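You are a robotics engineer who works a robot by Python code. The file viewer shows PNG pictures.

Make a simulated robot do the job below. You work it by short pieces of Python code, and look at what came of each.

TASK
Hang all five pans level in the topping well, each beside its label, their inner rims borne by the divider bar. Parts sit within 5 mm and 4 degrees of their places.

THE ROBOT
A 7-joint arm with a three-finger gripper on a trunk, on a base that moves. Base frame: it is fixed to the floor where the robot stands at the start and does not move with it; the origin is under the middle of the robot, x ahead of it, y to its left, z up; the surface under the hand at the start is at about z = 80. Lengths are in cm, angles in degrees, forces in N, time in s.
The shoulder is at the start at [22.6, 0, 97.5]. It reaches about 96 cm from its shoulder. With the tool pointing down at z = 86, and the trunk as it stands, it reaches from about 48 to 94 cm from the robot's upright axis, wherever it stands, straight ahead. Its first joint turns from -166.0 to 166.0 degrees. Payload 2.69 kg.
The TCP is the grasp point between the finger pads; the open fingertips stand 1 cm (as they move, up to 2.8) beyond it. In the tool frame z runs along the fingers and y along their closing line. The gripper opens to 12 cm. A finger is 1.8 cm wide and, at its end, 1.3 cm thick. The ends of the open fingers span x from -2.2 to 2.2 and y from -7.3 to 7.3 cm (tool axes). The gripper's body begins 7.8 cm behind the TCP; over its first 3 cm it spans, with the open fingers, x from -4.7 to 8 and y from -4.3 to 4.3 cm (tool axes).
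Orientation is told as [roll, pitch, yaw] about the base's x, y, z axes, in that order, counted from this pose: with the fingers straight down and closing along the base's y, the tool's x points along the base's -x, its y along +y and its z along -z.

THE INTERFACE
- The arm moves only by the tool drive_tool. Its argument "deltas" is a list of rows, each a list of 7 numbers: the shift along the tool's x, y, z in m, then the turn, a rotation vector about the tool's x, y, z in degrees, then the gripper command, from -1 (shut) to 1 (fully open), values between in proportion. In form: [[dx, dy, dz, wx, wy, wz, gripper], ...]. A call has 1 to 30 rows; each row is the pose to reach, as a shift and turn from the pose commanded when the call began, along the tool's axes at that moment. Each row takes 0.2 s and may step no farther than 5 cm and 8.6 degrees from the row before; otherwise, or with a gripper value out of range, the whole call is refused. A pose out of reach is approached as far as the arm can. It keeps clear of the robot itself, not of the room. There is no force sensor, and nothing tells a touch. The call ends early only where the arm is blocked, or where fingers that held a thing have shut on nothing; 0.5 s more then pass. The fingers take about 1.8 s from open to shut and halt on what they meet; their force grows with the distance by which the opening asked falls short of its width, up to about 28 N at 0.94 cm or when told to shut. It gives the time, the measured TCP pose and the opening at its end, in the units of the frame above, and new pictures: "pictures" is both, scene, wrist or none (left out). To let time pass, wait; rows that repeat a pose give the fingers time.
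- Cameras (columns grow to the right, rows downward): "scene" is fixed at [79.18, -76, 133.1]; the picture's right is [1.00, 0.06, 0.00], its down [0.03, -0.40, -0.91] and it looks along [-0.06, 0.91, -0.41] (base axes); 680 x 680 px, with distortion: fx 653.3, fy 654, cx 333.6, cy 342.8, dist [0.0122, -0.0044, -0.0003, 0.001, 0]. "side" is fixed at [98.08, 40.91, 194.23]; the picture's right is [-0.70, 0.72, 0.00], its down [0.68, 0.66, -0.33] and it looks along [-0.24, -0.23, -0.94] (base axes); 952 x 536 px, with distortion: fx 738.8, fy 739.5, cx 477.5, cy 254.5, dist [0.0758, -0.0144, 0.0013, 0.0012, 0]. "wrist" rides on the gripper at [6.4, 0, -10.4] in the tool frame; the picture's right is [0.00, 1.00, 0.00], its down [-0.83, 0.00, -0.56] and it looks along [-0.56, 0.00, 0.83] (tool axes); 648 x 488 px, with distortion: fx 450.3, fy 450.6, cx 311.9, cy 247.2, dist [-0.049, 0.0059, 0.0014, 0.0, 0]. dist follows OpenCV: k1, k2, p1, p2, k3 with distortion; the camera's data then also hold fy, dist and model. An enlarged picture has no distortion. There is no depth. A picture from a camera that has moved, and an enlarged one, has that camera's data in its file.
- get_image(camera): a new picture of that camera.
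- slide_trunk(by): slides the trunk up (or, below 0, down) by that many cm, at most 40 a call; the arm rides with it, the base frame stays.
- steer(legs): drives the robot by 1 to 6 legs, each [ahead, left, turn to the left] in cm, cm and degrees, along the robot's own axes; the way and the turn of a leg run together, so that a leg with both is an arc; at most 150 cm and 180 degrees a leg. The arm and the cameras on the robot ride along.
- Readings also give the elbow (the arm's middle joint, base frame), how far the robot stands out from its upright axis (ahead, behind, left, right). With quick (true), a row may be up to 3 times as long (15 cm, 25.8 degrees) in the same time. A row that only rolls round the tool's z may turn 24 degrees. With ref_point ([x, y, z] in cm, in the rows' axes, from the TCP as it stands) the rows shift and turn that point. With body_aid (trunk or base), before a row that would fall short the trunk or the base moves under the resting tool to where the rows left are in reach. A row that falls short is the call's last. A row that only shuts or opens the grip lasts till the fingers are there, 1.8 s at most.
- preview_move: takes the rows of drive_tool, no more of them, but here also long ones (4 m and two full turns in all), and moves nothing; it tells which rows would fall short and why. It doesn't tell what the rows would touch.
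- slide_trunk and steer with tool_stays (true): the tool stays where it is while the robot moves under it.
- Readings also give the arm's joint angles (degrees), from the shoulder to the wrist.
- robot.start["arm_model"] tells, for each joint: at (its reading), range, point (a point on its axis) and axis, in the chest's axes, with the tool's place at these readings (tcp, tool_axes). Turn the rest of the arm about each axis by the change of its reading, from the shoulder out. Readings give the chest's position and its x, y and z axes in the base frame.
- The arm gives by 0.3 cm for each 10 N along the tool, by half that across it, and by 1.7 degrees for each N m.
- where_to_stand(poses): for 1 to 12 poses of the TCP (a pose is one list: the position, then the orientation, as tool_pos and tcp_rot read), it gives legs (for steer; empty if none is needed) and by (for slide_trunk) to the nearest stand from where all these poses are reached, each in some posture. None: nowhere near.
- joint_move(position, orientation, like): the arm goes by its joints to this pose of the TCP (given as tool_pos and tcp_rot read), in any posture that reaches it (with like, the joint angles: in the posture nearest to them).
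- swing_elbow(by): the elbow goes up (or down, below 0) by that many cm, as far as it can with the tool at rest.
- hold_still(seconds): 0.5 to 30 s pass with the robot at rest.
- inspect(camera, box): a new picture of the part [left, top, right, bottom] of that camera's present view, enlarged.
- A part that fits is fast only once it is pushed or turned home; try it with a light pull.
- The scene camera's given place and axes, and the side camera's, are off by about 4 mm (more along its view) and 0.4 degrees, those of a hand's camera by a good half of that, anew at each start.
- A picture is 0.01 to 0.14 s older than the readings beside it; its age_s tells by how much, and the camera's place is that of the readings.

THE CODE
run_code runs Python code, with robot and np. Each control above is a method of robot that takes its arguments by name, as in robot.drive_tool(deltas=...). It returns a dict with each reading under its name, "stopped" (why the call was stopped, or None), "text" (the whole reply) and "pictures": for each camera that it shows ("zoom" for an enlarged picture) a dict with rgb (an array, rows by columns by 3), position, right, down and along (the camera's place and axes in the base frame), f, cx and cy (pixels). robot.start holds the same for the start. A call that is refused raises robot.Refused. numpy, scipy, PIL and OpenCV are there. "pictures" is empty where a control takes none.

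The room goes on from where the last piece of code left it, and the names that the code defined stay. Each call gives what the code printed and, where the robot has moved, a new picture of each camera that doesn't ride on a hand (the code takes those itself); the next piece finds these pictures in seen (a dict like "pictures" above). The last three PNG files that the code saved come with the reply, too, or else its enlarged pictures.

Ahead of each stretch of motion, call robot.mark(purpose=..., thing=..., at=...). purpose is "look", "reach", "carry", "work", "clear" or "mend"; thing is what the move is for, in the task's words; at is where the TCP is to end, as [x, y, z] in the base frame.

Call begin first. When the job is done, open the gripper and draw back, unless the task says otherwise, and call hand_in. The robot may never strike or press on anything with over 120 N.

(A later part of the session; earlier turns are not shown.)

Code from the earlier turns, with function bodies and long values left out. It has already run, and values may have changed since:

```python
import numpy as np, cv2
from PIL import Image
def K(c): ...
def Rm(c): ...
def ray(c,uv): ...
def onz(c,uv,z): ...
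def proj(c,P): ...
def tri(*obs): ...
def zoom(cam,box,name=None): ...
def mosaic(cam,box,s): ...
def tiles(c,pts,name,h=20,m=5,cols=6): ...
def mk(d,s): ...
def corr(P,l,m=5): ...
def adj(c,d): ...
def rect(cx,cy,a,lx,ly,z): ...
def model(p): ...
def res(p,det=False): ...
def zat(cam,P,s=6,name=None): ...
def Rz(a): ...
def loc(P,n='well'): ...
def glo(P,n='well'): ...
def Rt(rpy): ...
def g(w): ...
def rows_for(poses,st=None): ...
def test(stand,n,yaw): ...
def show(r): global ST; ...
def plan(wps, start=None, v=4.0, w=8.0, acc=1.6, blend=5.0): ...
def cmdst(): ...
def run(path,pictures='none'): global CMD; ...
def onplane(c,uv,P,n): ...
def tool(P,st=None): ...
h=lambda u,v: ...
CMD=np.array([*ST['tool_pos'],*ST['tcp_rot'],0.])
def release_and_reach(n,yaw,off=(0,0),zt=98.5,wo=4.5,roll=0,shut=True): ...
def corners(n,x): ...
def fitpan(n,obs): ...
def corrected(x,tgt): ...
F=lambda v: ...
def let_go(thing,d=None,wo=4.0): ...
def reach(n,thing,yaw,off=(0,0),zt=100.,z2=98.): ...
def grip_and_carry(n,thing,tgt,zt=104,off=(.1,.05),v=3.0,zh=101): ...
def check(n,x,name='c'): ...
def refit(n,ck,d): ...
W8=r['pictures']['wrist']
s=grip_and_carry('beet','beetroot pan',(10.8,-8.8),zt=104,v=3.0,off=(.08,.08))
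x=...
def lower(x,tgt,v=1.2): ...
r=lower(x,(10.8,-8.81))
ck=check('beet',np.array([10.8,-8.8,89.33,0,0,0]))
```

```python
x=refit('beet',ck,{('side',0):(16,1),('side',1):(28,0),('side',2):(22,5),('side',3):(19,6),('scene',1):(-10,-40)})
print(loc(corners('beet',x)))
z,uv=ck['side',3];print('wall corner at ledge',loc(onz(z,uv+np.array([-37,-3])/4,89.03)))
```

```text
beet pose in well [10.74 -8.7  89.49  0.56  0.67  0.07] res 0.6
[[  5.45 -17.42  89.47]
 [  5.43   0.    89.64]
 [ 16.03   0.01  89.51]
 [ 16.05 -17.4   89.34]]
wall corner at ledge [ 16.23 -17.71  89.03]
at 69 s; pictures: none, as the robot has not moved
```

```python
q=CMD.copy();D=lambda *d:q+np.r_[d,0,0,0,0]
robot.mark(purpose='mend',thing='beetroot pan',at=F(D(.02,-.14,-.02)[:3]))
r=run(np.array([D(0,-.06,.2),D(.02,-.14,.2),D(.02,-.14,-.02)]),'wrist')
Image.fromarray(r['pictures']['wrist']['rgb']).save('a.png')
ck=check('beet',np.array([10.8,-8.8,89.33,0,0,0]))
```

```text
{'stopped': None, 'clock': 69.6, 'tool_pos': [91.38, 35.85, 93.85], 'tcp_rot': [0.0, 0.1, 179.4], 'width': 1.33, 'joint angles': [-43.4, 106.0, 86.9, 79.6, 74.8, 95.7, -17.0], 'elbow': [56.27, 43.38, 112.79], 'robot x, y, heading': [16.2, 6.13, 19.8], 'chest position': [28.2, 10.56, 102.62]}
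rows 3 err [-0.03 -0.05  0.15] [0.09 0.14 0.03]
at 70 s; pictures: scene, side, a.png, c.png
```

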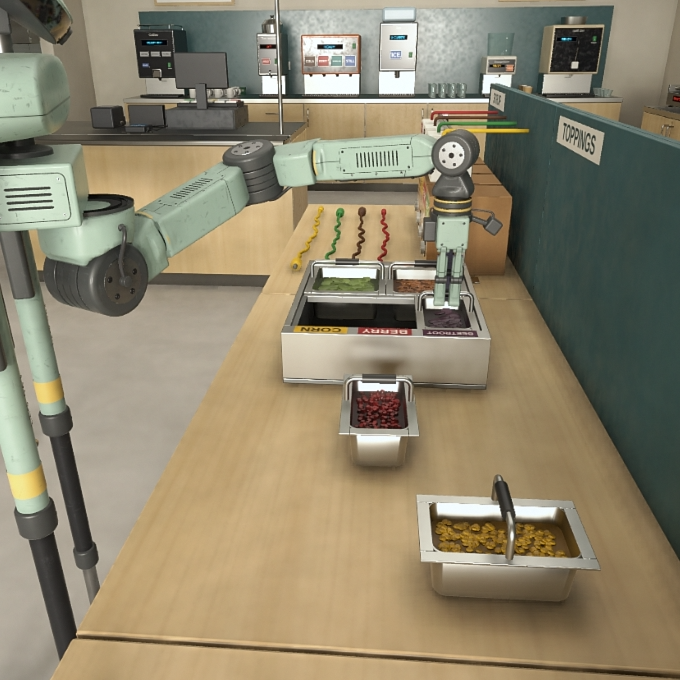

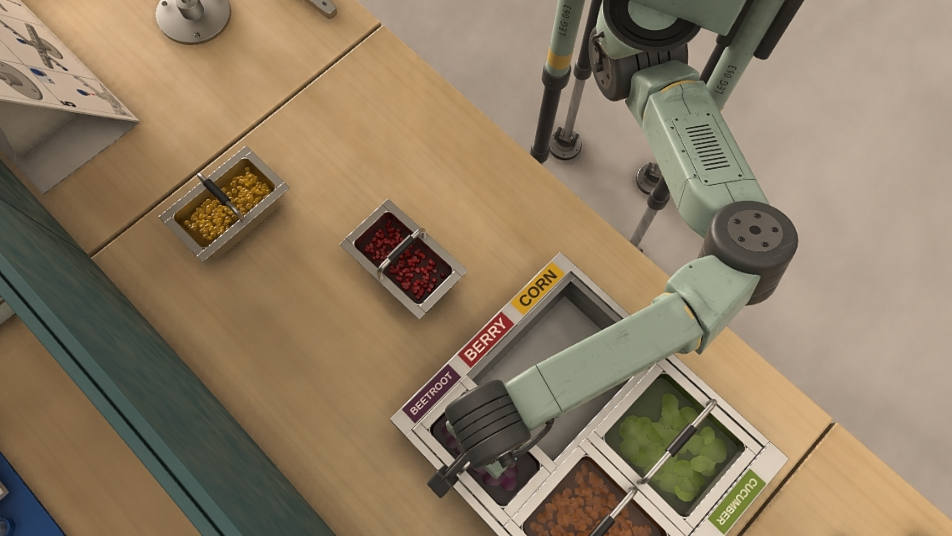

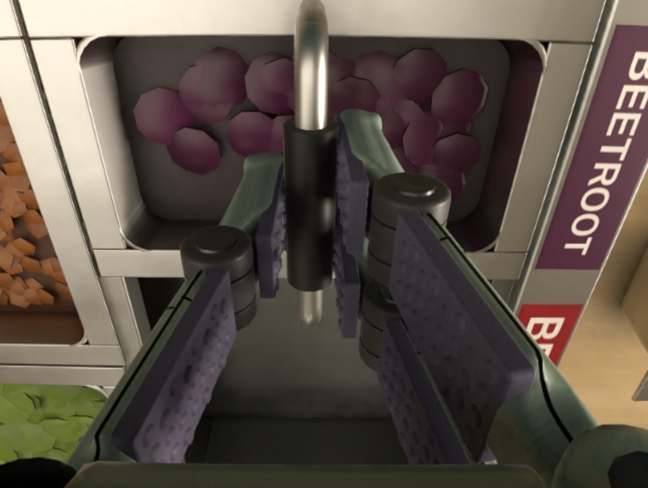

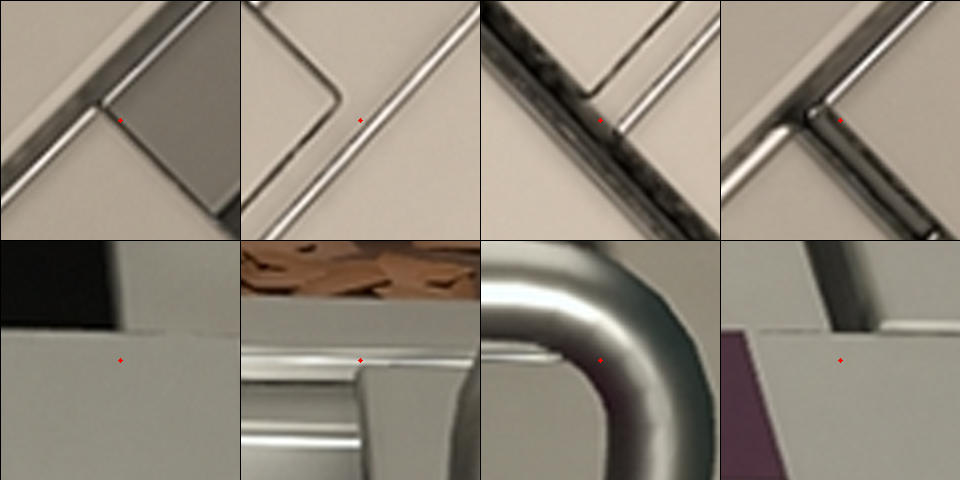

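```python
x=refit('beet',ck,{('side',0):(-21,-19),('side',1):(-17,-21),('side',2):(-11,-19),('side',3):(-19,-17),('scene',1):(-3,6)})
let_go('beetroot pan')
r=reach('corn','corn pan',89.95,(.1,0.05))
W8=r['pictures']['wrist'];Image.fromarray(W8['rgb']).resize((1296,976),Image.BICUBIC).save('a.png')
za=zat('side',[85,40,89],2.6,'b');ck=check('beet',np.array([10.8,-8.8,89.33,0,0,0]))
```

```text
beet pose in well [10.8  -8.93 89.45 -0.46 -0.55  0.15] res 0.3
{'stopped': None, 'clock': 70.6, 'tool_pos': [91.39, 35.84, 93.85], 'tcp_rot': [0.0, 0.1, 179.4], 'width': 3.96, 'joint angles': [-43.4, 106.0, 86.9, 79.6, 74.8, 95.7, -16.9], 'elbow': [56.27, 43.38, 112.79], 'robot x, y, heading': [16.2, 6.13, 19.8], 'chest position': [28.19, 10.55, 102.62]}
rows 1 err [-0.02 -0.06  0.15] [0.09 0.14 0.03]
{'stopped': None, 'clock': 74.9, 'tool_pos': [92.5, -19.47, 90.9], 'tcp_rot': [-0.3, -0.1, 89.8], 'width': 3.96, 'joint angles': [19.9, 102.2, 89.8, 62.0, 79.5, 95.8, 27.8], 'elbow': [72.54, 10.57, 110.18], 'robot x, y, heading': [16.2, 6.13, 19.8], 'chest position': [28.23, 10.54, 102.59]}
rows 20 err [-0.15  0.12 -0.1 ] [-0.3  -0.1  -0.15]
at 75 s; pictures: scene, side, a.png, b.png, c.png
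```

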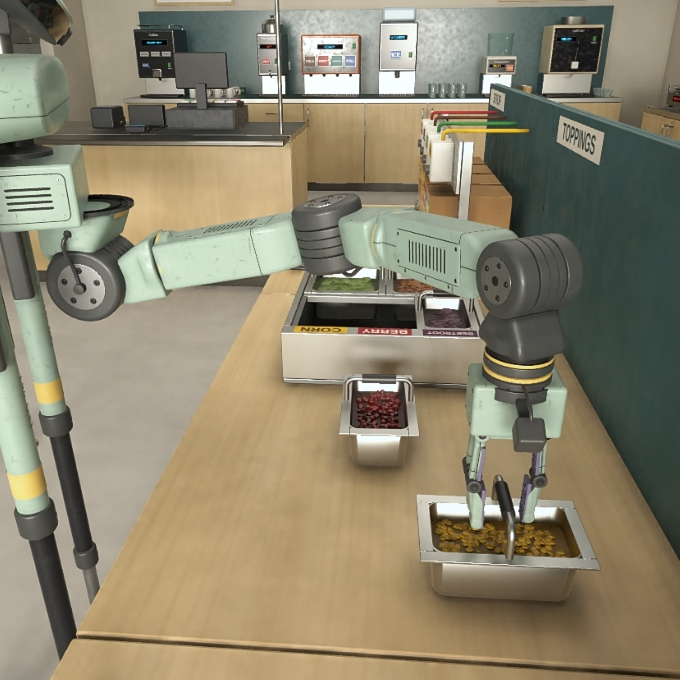

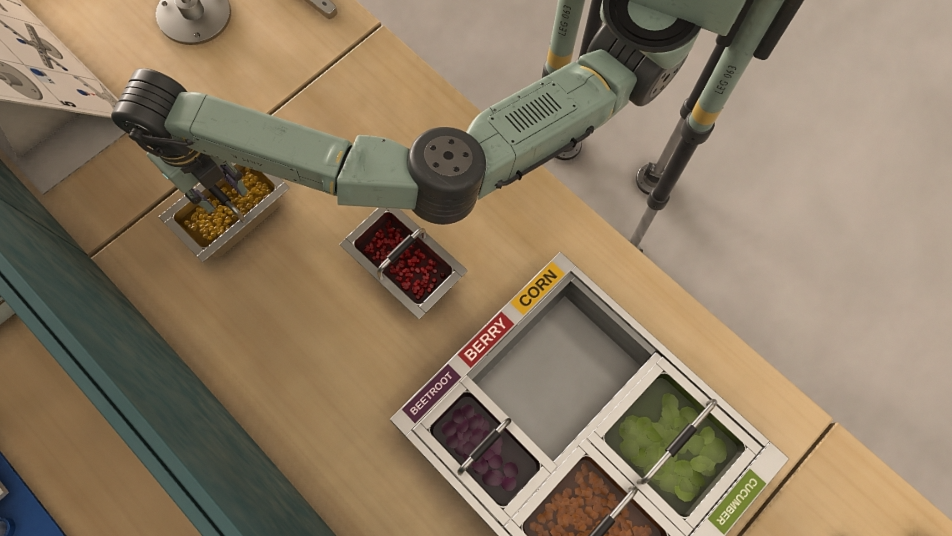

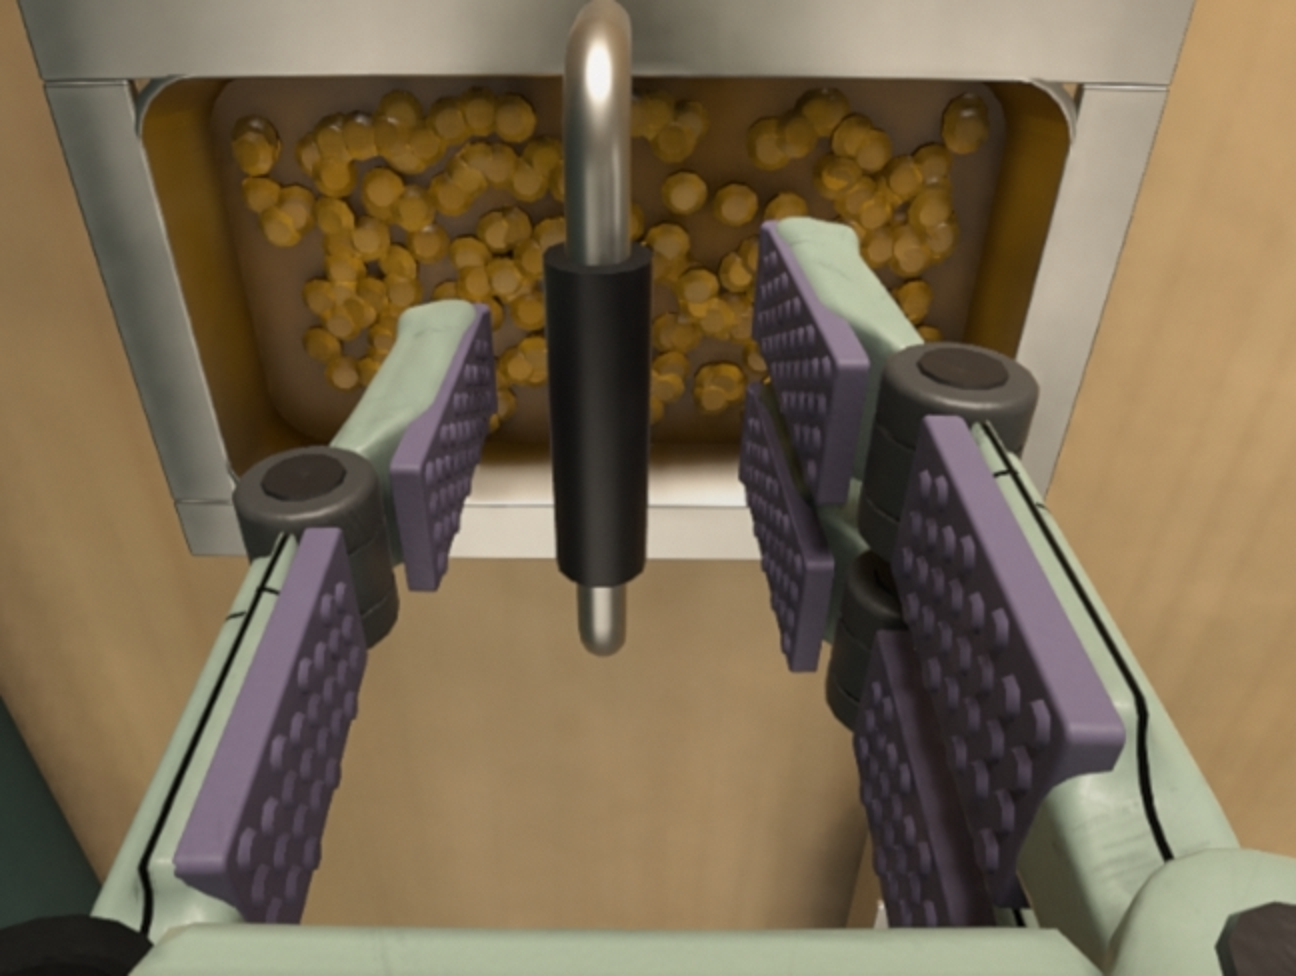

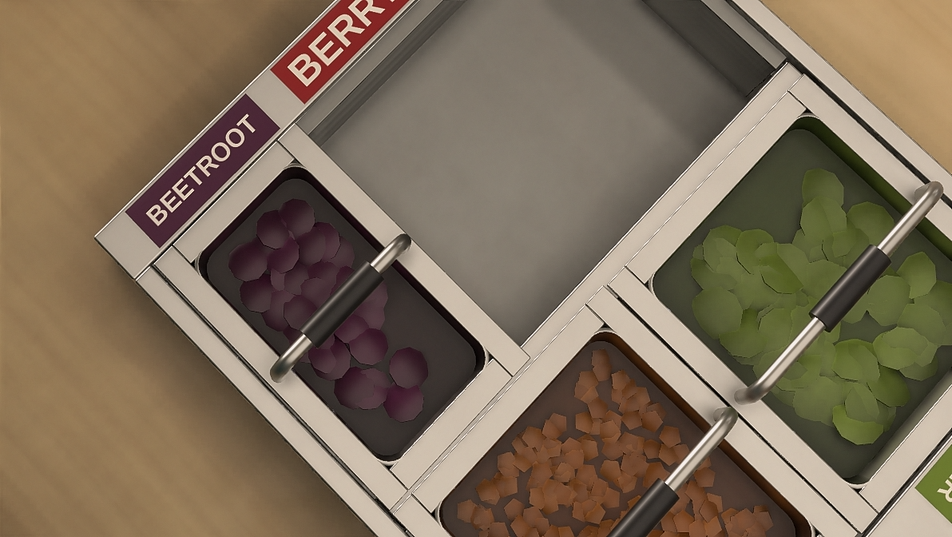

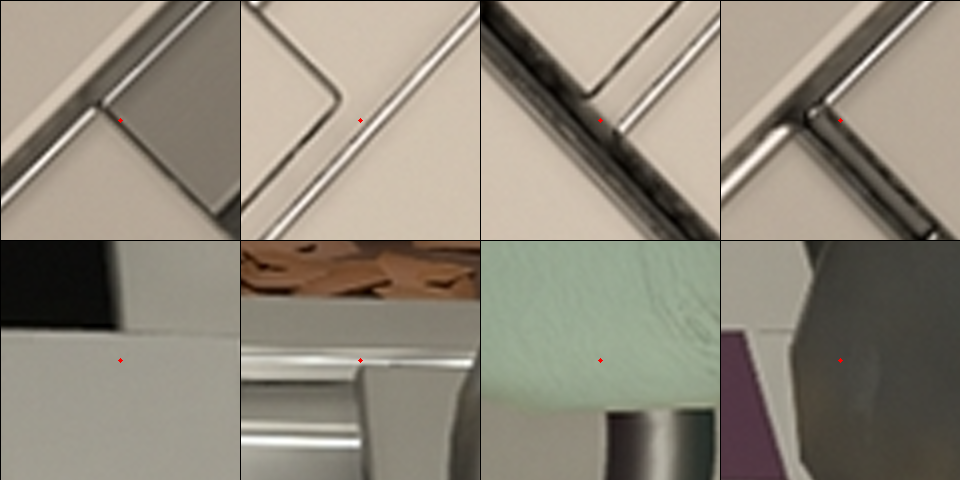

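```python
def grip_and_carry(n,thing,tgt,zt=104,off=(.1,.05),v=3.0,zh=101,d=None):
    q=CMD.copy();rows=[]
    if d is not None: q[:2]+=d;q[6]=2.8;rows.append(q.copy())
    q[6]=0;rows.append(q)
    s=glo([*tgt,0])+[*off,0]
    pa=plan([[*q[:2],zt,*q[3:]],[*s[:2],zt-.5,0,0,179.45,0],[*s[:2],zh,0,0,179.45,0]],start=q,blend=[3.5,2],v=v,w=7,acc=.9);assert len(pa)<=30,len(pa)
    r=run(np.array(rows),'wrist');Wg=r['pictures']['wrist'];assert 1.0<r['width']<1.7
    robot.mark(purpose='carry',thing=thing,at=F([s[0],s[1],93.75]))
    r=run(pa,'wrist');Image.fromarray(np.hstack([Wg['rgb'],r['pictures']['wrist']['rgb']])).save('a.png');return s
s=grip_and_carry('corn','corn pan',(-10.8,-8.85),zt=104.3,v=3.1,off=(.12,.08),d=(.28,0))
ck=check('corn',np.array([-10.8,-8.85,96.7,0,0,0]))
```

```text
{'stopped': None, 'clock': 76.0, 'tool_pos': [92.79, -19.59, 91.01], 'tcp_rot': [-0.3, 0.0, 89.8], 'width': 1.35, 'joint angles': [20.3, 102.1, 89.9, 60.9, 79.6, 95.9, 28.4], 'elbow': [72.55, 10.19, 109.91], 'robot x, y, heading': [16.2, 6.13, 19.8], 'chest position': [28.23, 10.54, 102.59]}
rows 2 err [-0.14 -0.    0.01] [-0.3   0.   -0.15]
{'stopped': None, 'clock': 81.9, 'tool_pos': [69.89, 36.23, 100.93], 'tcp_rot': [0.0, 0.1, 179.2], 'width': 1.35, 'joint angles': [-76.8, 108.3, 66.3, 114.5, 63.0, 102.4, -24.0], 'elbow': [37.09, 48.13, 114.91], 'robot x, y, heading': [16.2, 6.13, 19.8], 'chest position': [28.25, 10.55, 102.56]}
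rows 28 err [ 0.12  0.03 -0.07] [ 0.    0.1  -0.25]
at 82 s; pictures: scene, side, a.png, c.png
```

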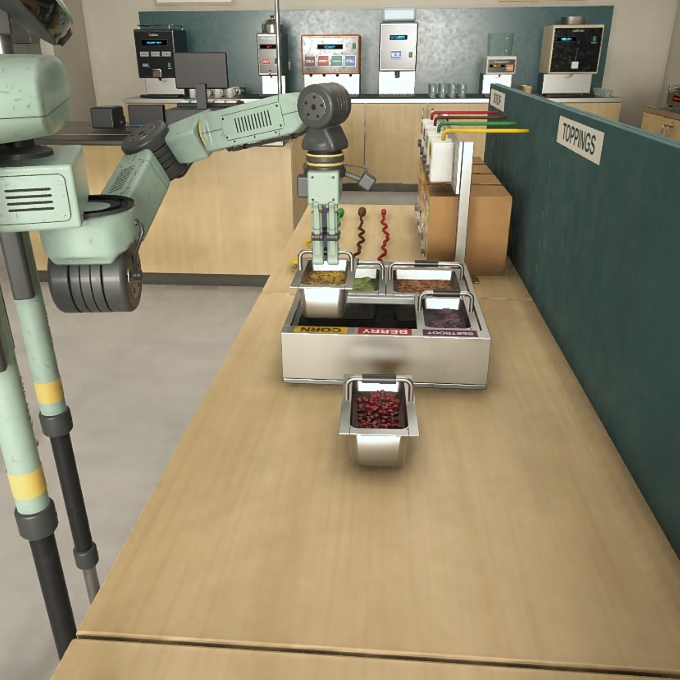

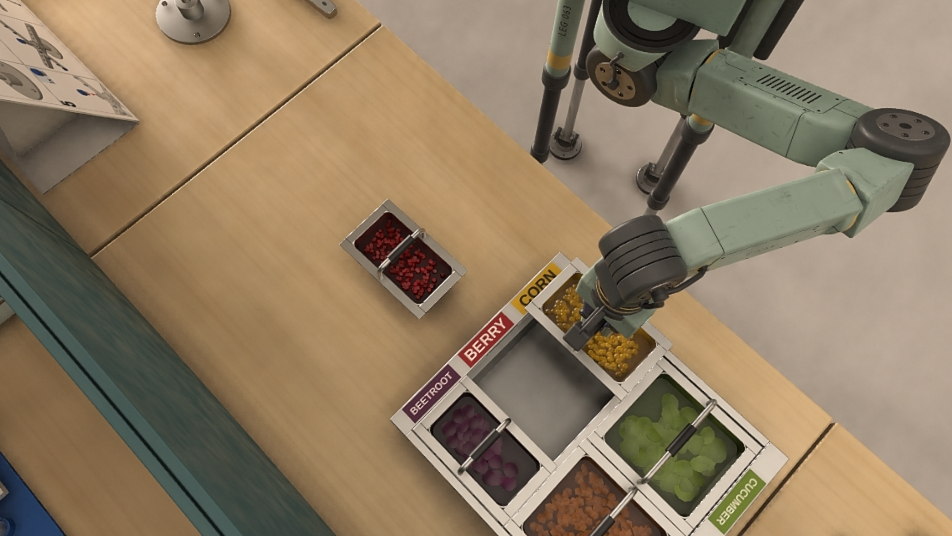

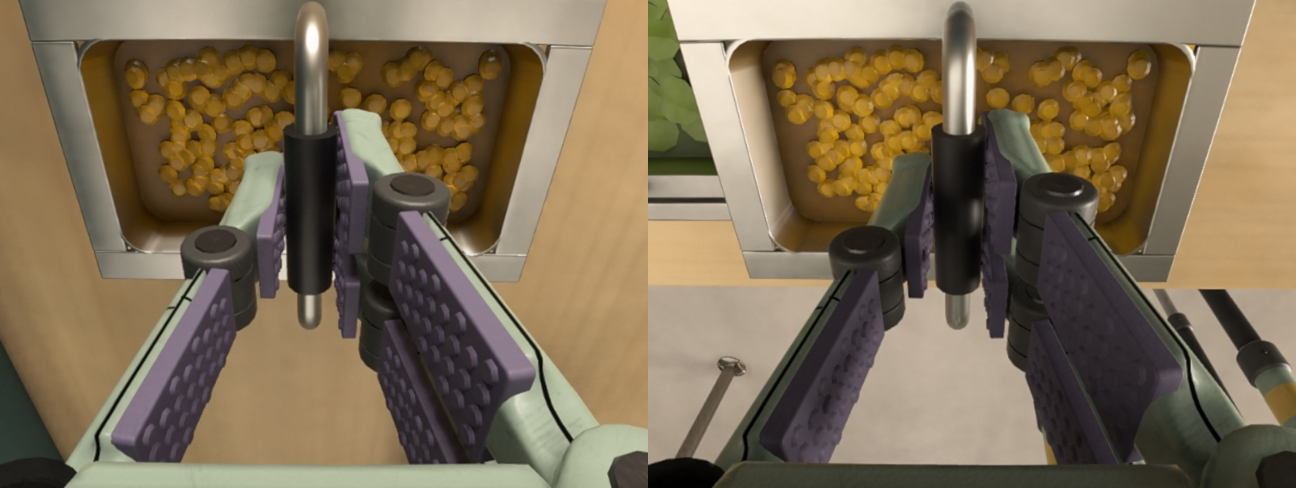

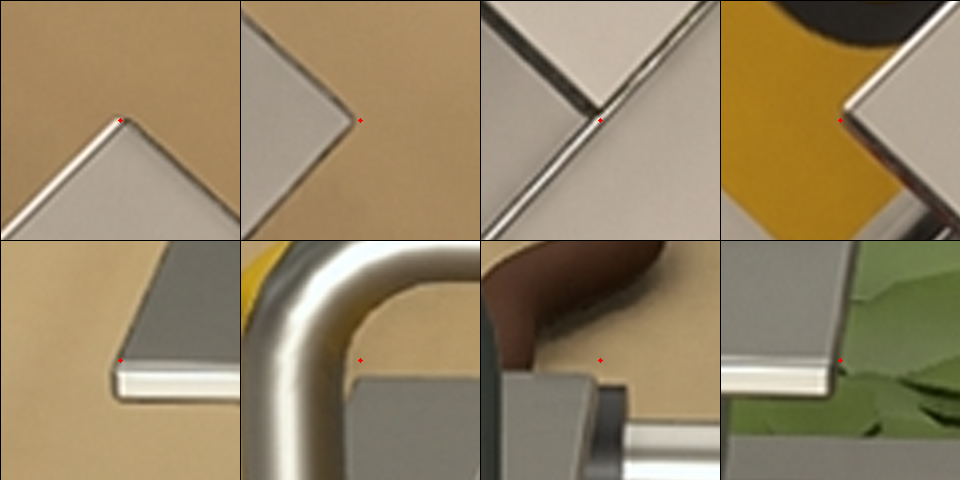

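```python
x=refit('corn',ck,{('side',0):(3,-6),('side',1):(-3,1),('side',2):(-2,1),('side',3):(0,-10),('scene',0):(-9,7),('scene',1):(-6,17),('scene',2):(-1,14),('scene',3):(-5,4)})
assert np.abs(x[:2]-[-10.8,-8.8]).max()<.3 and np.abs(x[3:]).max()<1
r=lower(x,(-10.8,-8.83))
za=zat('side',[*s[:2],89],4,'b');Image.fromarray(r['pictures']['wrist']['rgb']).save('a.png')
ck=check('corn',np.array([-10.8,-8.8,89.33,0,0,0]))
```

```text
corn pose in well [-10.84  -8.87  96.62  -0.3   -0.13  -0.07] res 1.1
[ 69.82  36.21  93.71  -0.3   -0.13 179.52   0.  ]
{'stopped': None, 'clock': 84.2, 'tool_pos': [69.94, 36.27, 93.75], 'tcp_rot': [-0.5, 0.0, 179.2], 'width': 1.35, 'joint angles': [-77.5, 103.6, 73.6, 120.6, 70.3, 96.8, -25.5], 'elbow': [36.46, 48.74, 111.8], 'robot x, y, heading': [16.2, 6.13, 19.8], 'chest position': [28.25, 10.54, 102.56]}
rows 10 err [0.12 0.06 0.04] [-0.2   0.13 -0.32]
at 84 s; pictures: scene, side, b.png, a.png, c.png
```

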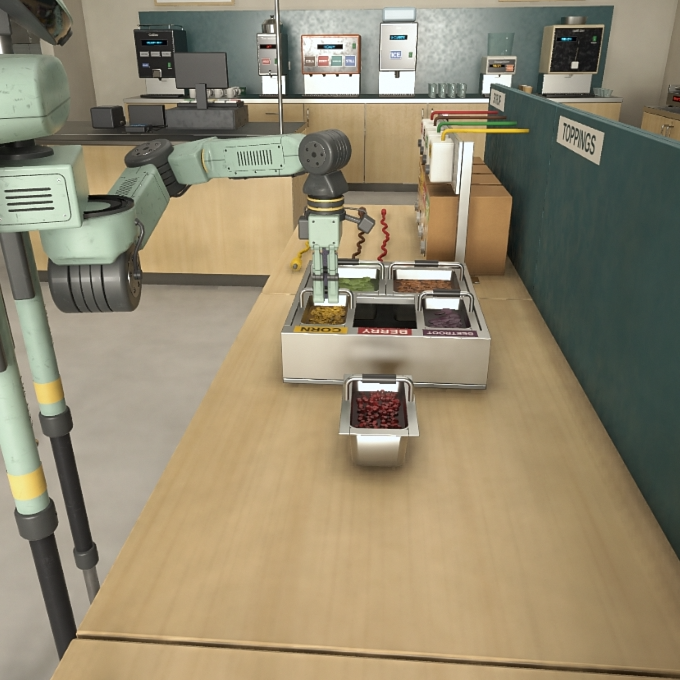

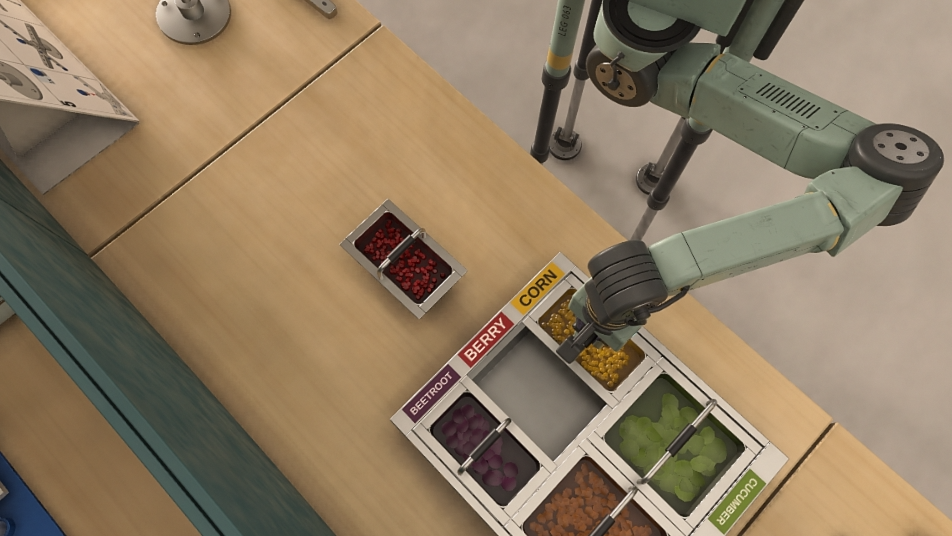

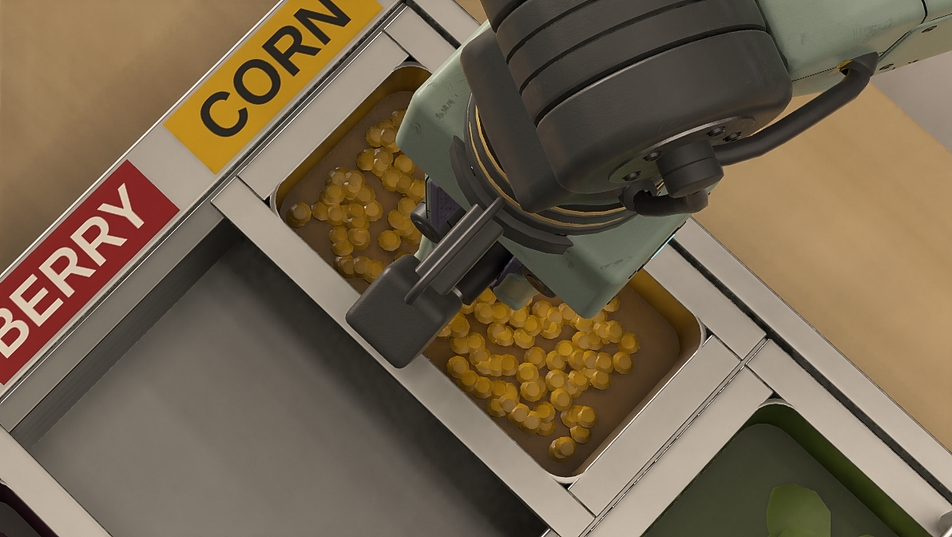

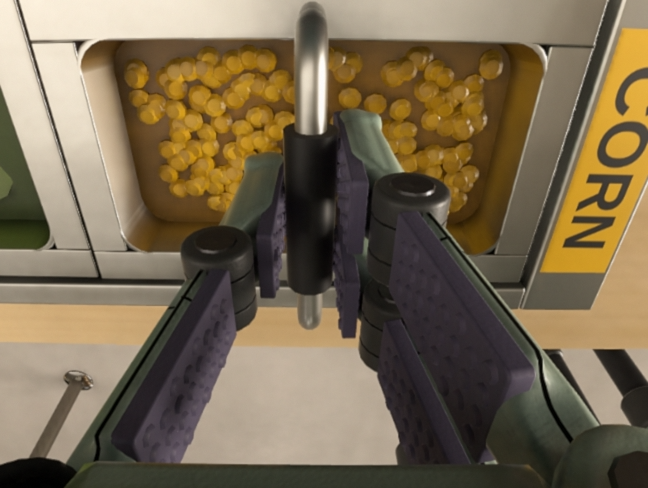

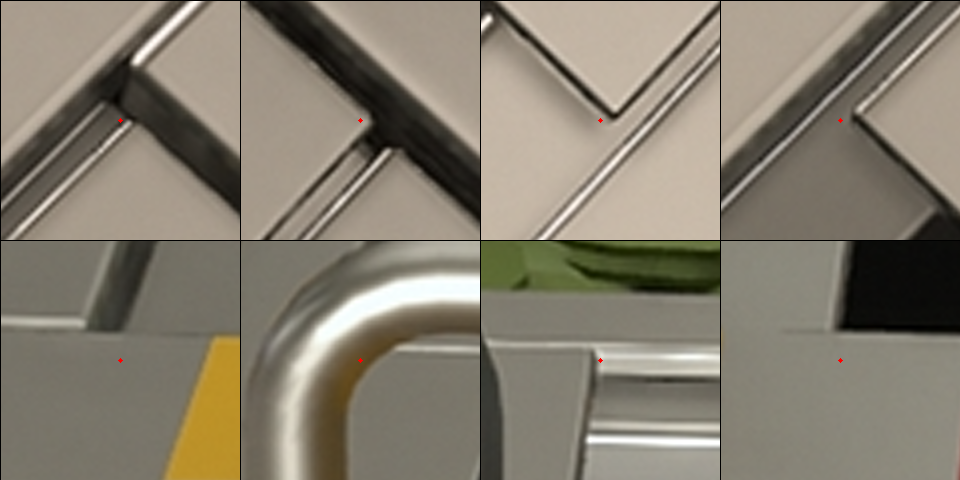

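```python
let_go('corn pan',(0,0,-.08))
r=reach('ber','berry pan',181.1,(.2,0.05),zt=100.5,z2=99)
W8=r['pictures']['wrist'];Image.fromarray(W8['rgb']).resize((1296,976),Image.BICUBIC).save('a.png')
za=zat('side',[80,38,89],2.6,'b');ck=check('corn',np.array([-10.8,-8.8,89.33,0,0,0]))
```

```text
{'stopped': None, 'clock': 85.1, 'tool_pos': [69.95, 36.18, 93.73], 'tcp_rot': [-0.5, 0.0, 179.2], 'width': 3.96, 'joint angles': [-77.4, 103.6, 73.8, 120.7, 70.3, 96.7, -25.6], 'elbow': [36.36, 48.9, 111.75], 'robot x, y, heading': [16.2, 6.13, 19.8], 'chest position': [28.23, 10.54, 102.56]}
rows 2 err [ 0.13 -0.03  0.1 ] [-0.2   0.13 -0.32]
{'stopped': None, 'clock': 88.6, 'tool_pos': [79.63, 7.05, 90.95], 'tcp_rot': [-0.1, -0.1, -179.3], 'width': 3.96, 'joint angles': [-30.8, 106.2, 81.3, 115.8, 71.7, 90.7, -67.1], 'elbow': [62.06, 38.7, 112.88], 'robot x, y, heading': [16.2, 6.13, 19.8], 'chest position': [28.28, 10.6, 102.5]}
rows 15 err [-0.01  0.08 -0.05] [-0.1 -0.1 -0.4]
at 89 s; pictures: scene, side, a.png, b.png, c.png
```

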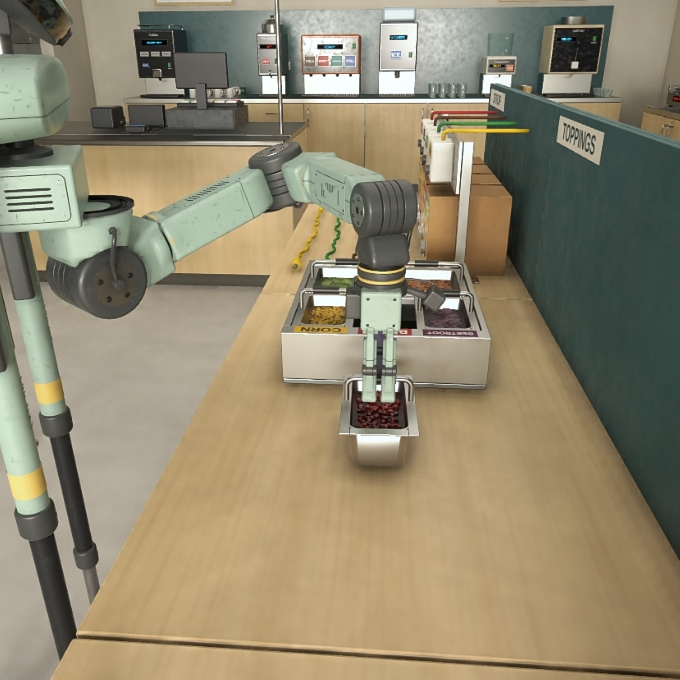

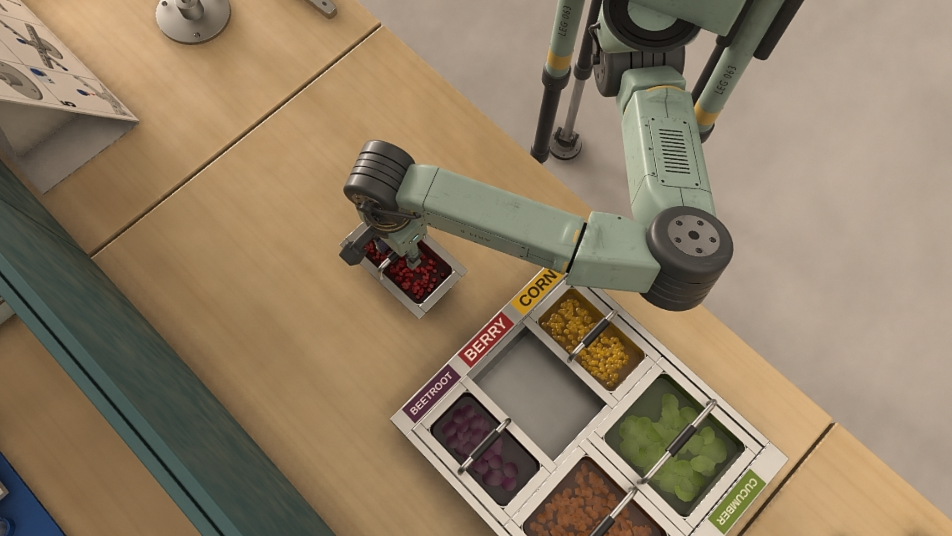

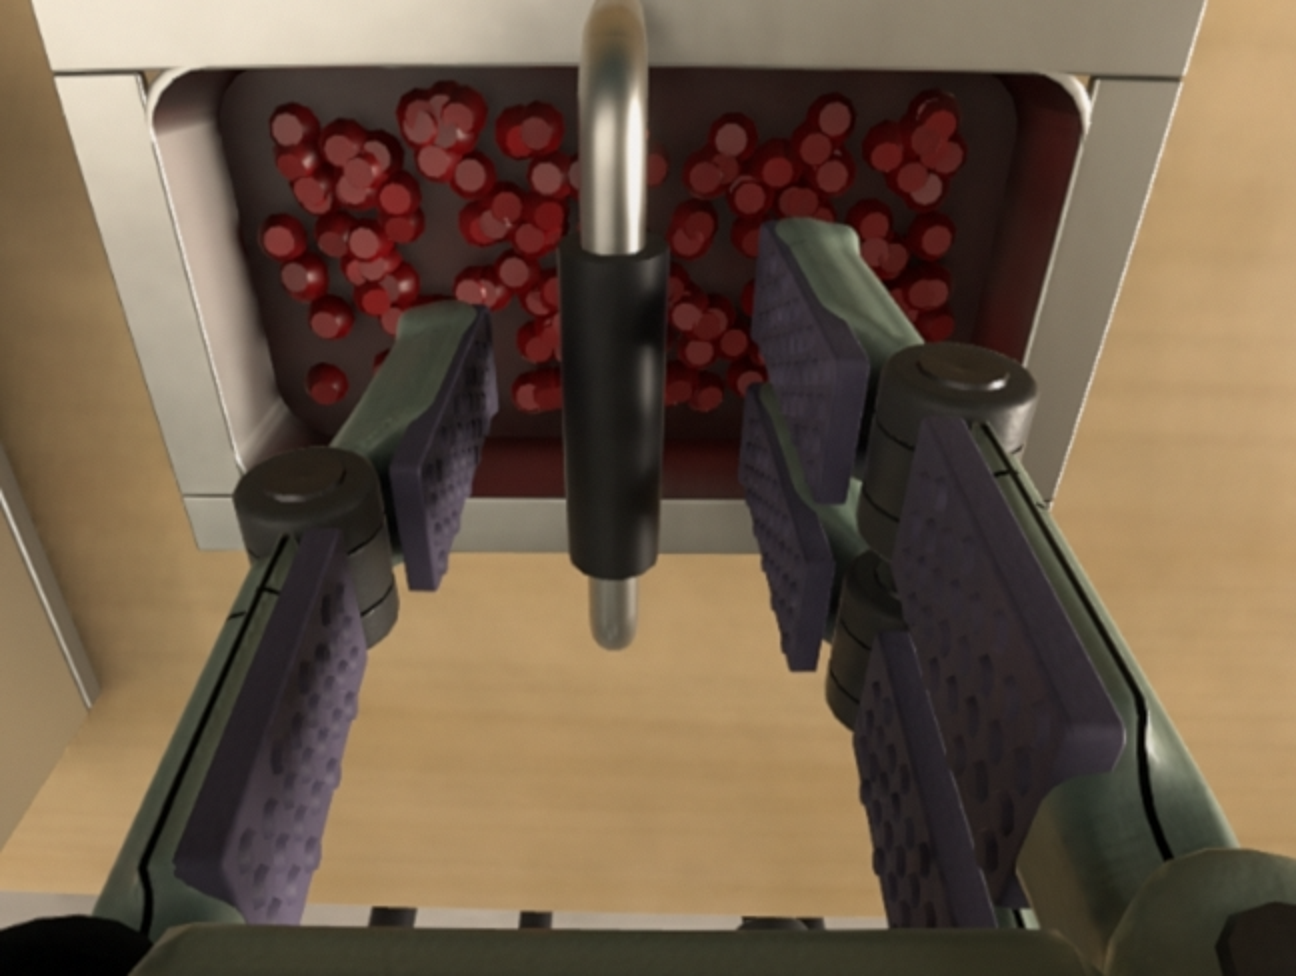

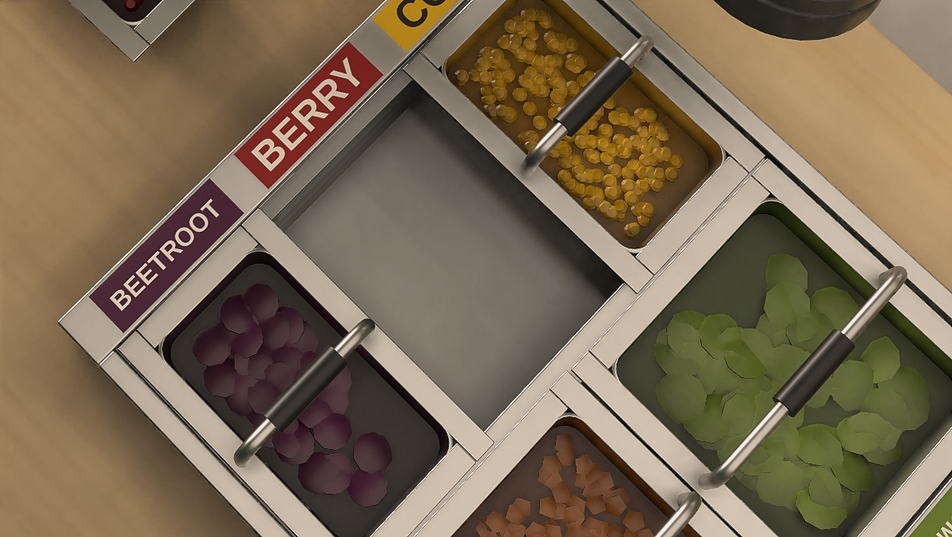

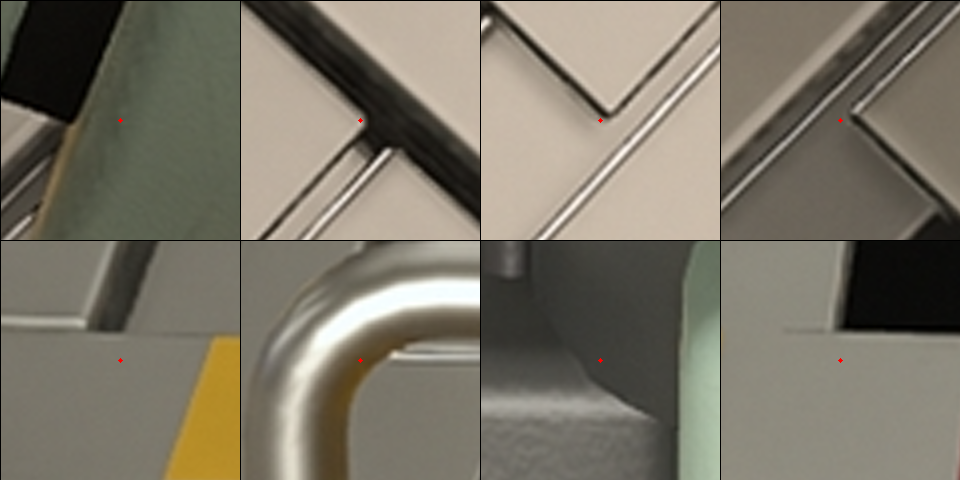

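```python
print([loc(onz(za,q,89.33)) for q in [(403,68),(637,293),(494,443),(258,208)]])
s=grip_and_carry('ber','berry pan',(-.02,-8.86),zt=104.3,v=3.0,off=(.08,.1))
ck=check('ber',np.array([0,-8.85,96.65,0,0,0]))
```

```text
[array([ -5.63, -17.51,  89.33]), array([-5.56, -0.07, 89.33]), array([ 5.53, -0.22, 89.33]), array([  5.58, -17.68,  89.33])]
{'stopped': None, 'clock': 89.5, 'tool_pos': [79.64, 7.05, 90.93], 'tcp_rot': [-0.1, -0.1, -179.3], 'width': 1.29, 'joint angles': [-30.8, 106.2, 81.3, 115.8, 71.7, 90.7, -67.2], 'elbow': [62.06, 38.7, 112.88], 'robot x, y, heading': [16.2, 6.13, 19.8], 'chest position': [28.28, 10.6, 102.5]}
rows 1 err [-0.    0.08 -0.07] [-0.1 -0.1 -0.4]
{'stopped': None, 'clock': 93.6, 'tool_pos': [80.55, 36.2, 101.04], 'tcp_rot': [-0.1, -0.3, 179.3], 'width': 1.29, 'joint angles': [-59.1, 108.2, 73.0, 96.8, 69.3, 104.0, -22.2], 'elbow': [47.66, 46.89, 114.87], 'robot x, y, heading': [16.21, 6.13, 19.8], 'chest position': [28.29, 10.49, 102.59]}
rows 18 err [0.04 0.13 0.04] [-0.1  -0.3  -0.15]
at 94 s; pictures: scene, side, a.png, c.png
```

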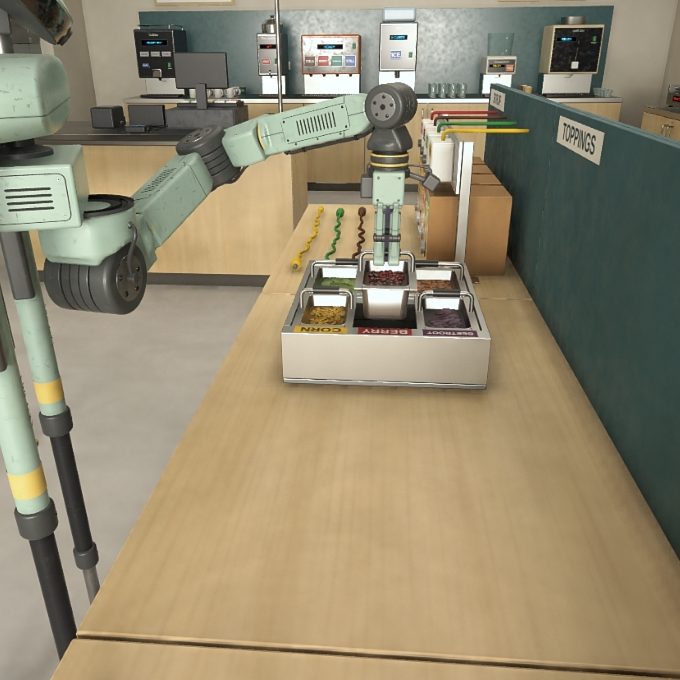

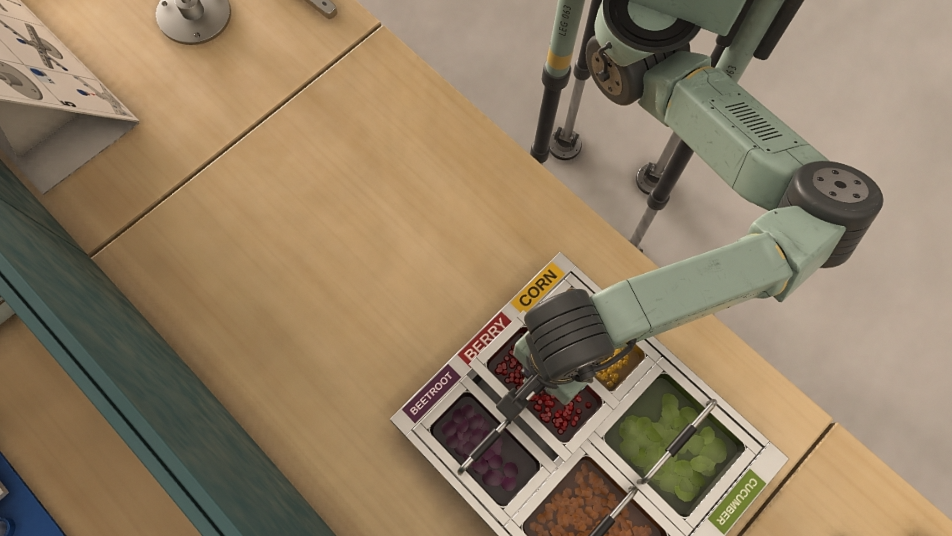

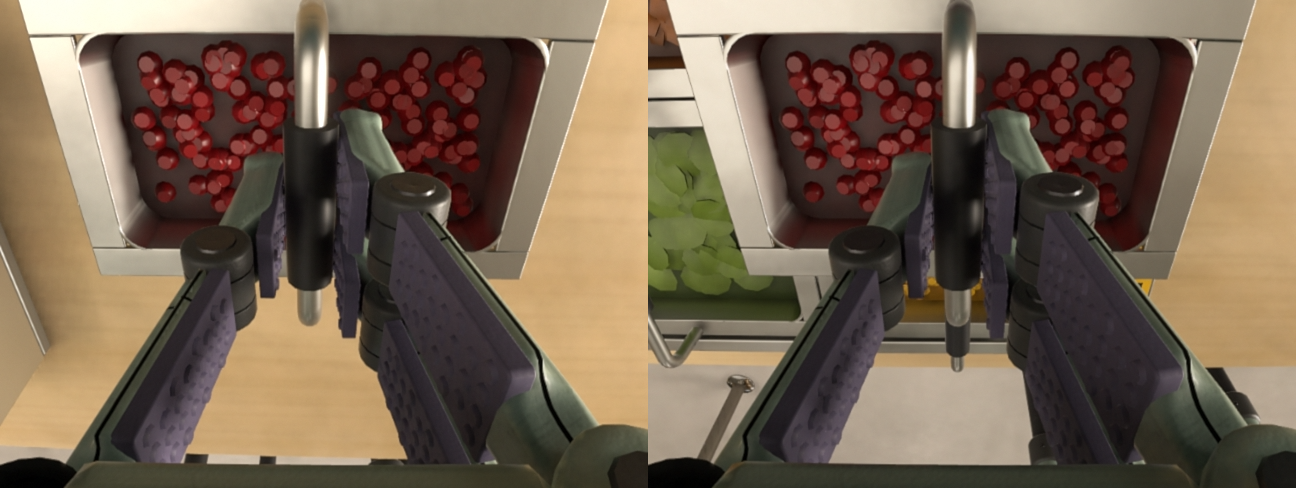

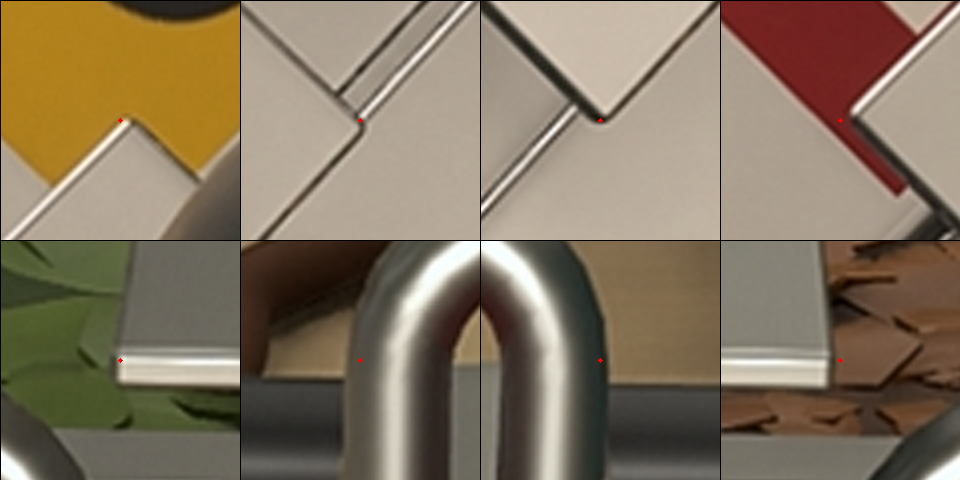

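```python
x=refit('ber',ck,{('side',0):(8,-5),('side',1):(6,7),('side',2):(1,6),('side',3):(7,-4),('scene',0):(-7,-6),('scene',2):(-7,5),('scene',3):(-9,-8)})
assert np.abs(x[:2]-[0,-8.8]).max()<.3 and np.abs(x[3:]).max()<1
r=lower(x,(-.02,-8.88))
za=zat('side',[*s[:2],89],4,'b');Image.fromarray(r['pictures']['wrist']['rgb']).save('a.png')
ck=check('ber',np.array([0,-8.8,89.33,0,0,0]))
```

```text
ber pose in well [-0.03 -8.82 96.64 -0.34 -0.07 -0.11] res 1.3
[ 80.52  35.99  93.69  -0.34  -0.07 179.56   0.  ]
{'stopped': None, 'clock': 95.8, 'tool_pos': [80.62, 35.92, 93.66], 'tcp_rot': [-0.4, -0.2, 179.7], 'width': 1.29, 'joint angles': [-60.3, 103.2, 78.7, 103.0, 74.8, 98.0, -24.7], 'elbow': [46.88, 47.88, 111.34], 'robot x, y, heading': [16.2, 6.13, 19.8], 'chest position': [28.28, 10.49, 102.59]}
rows 10 err [ 0.1  -0.07 -0.03] [-0.06 -0.13  0.14]
at 96 s; pictures: scene, side, b.png, a.png, c.png
```

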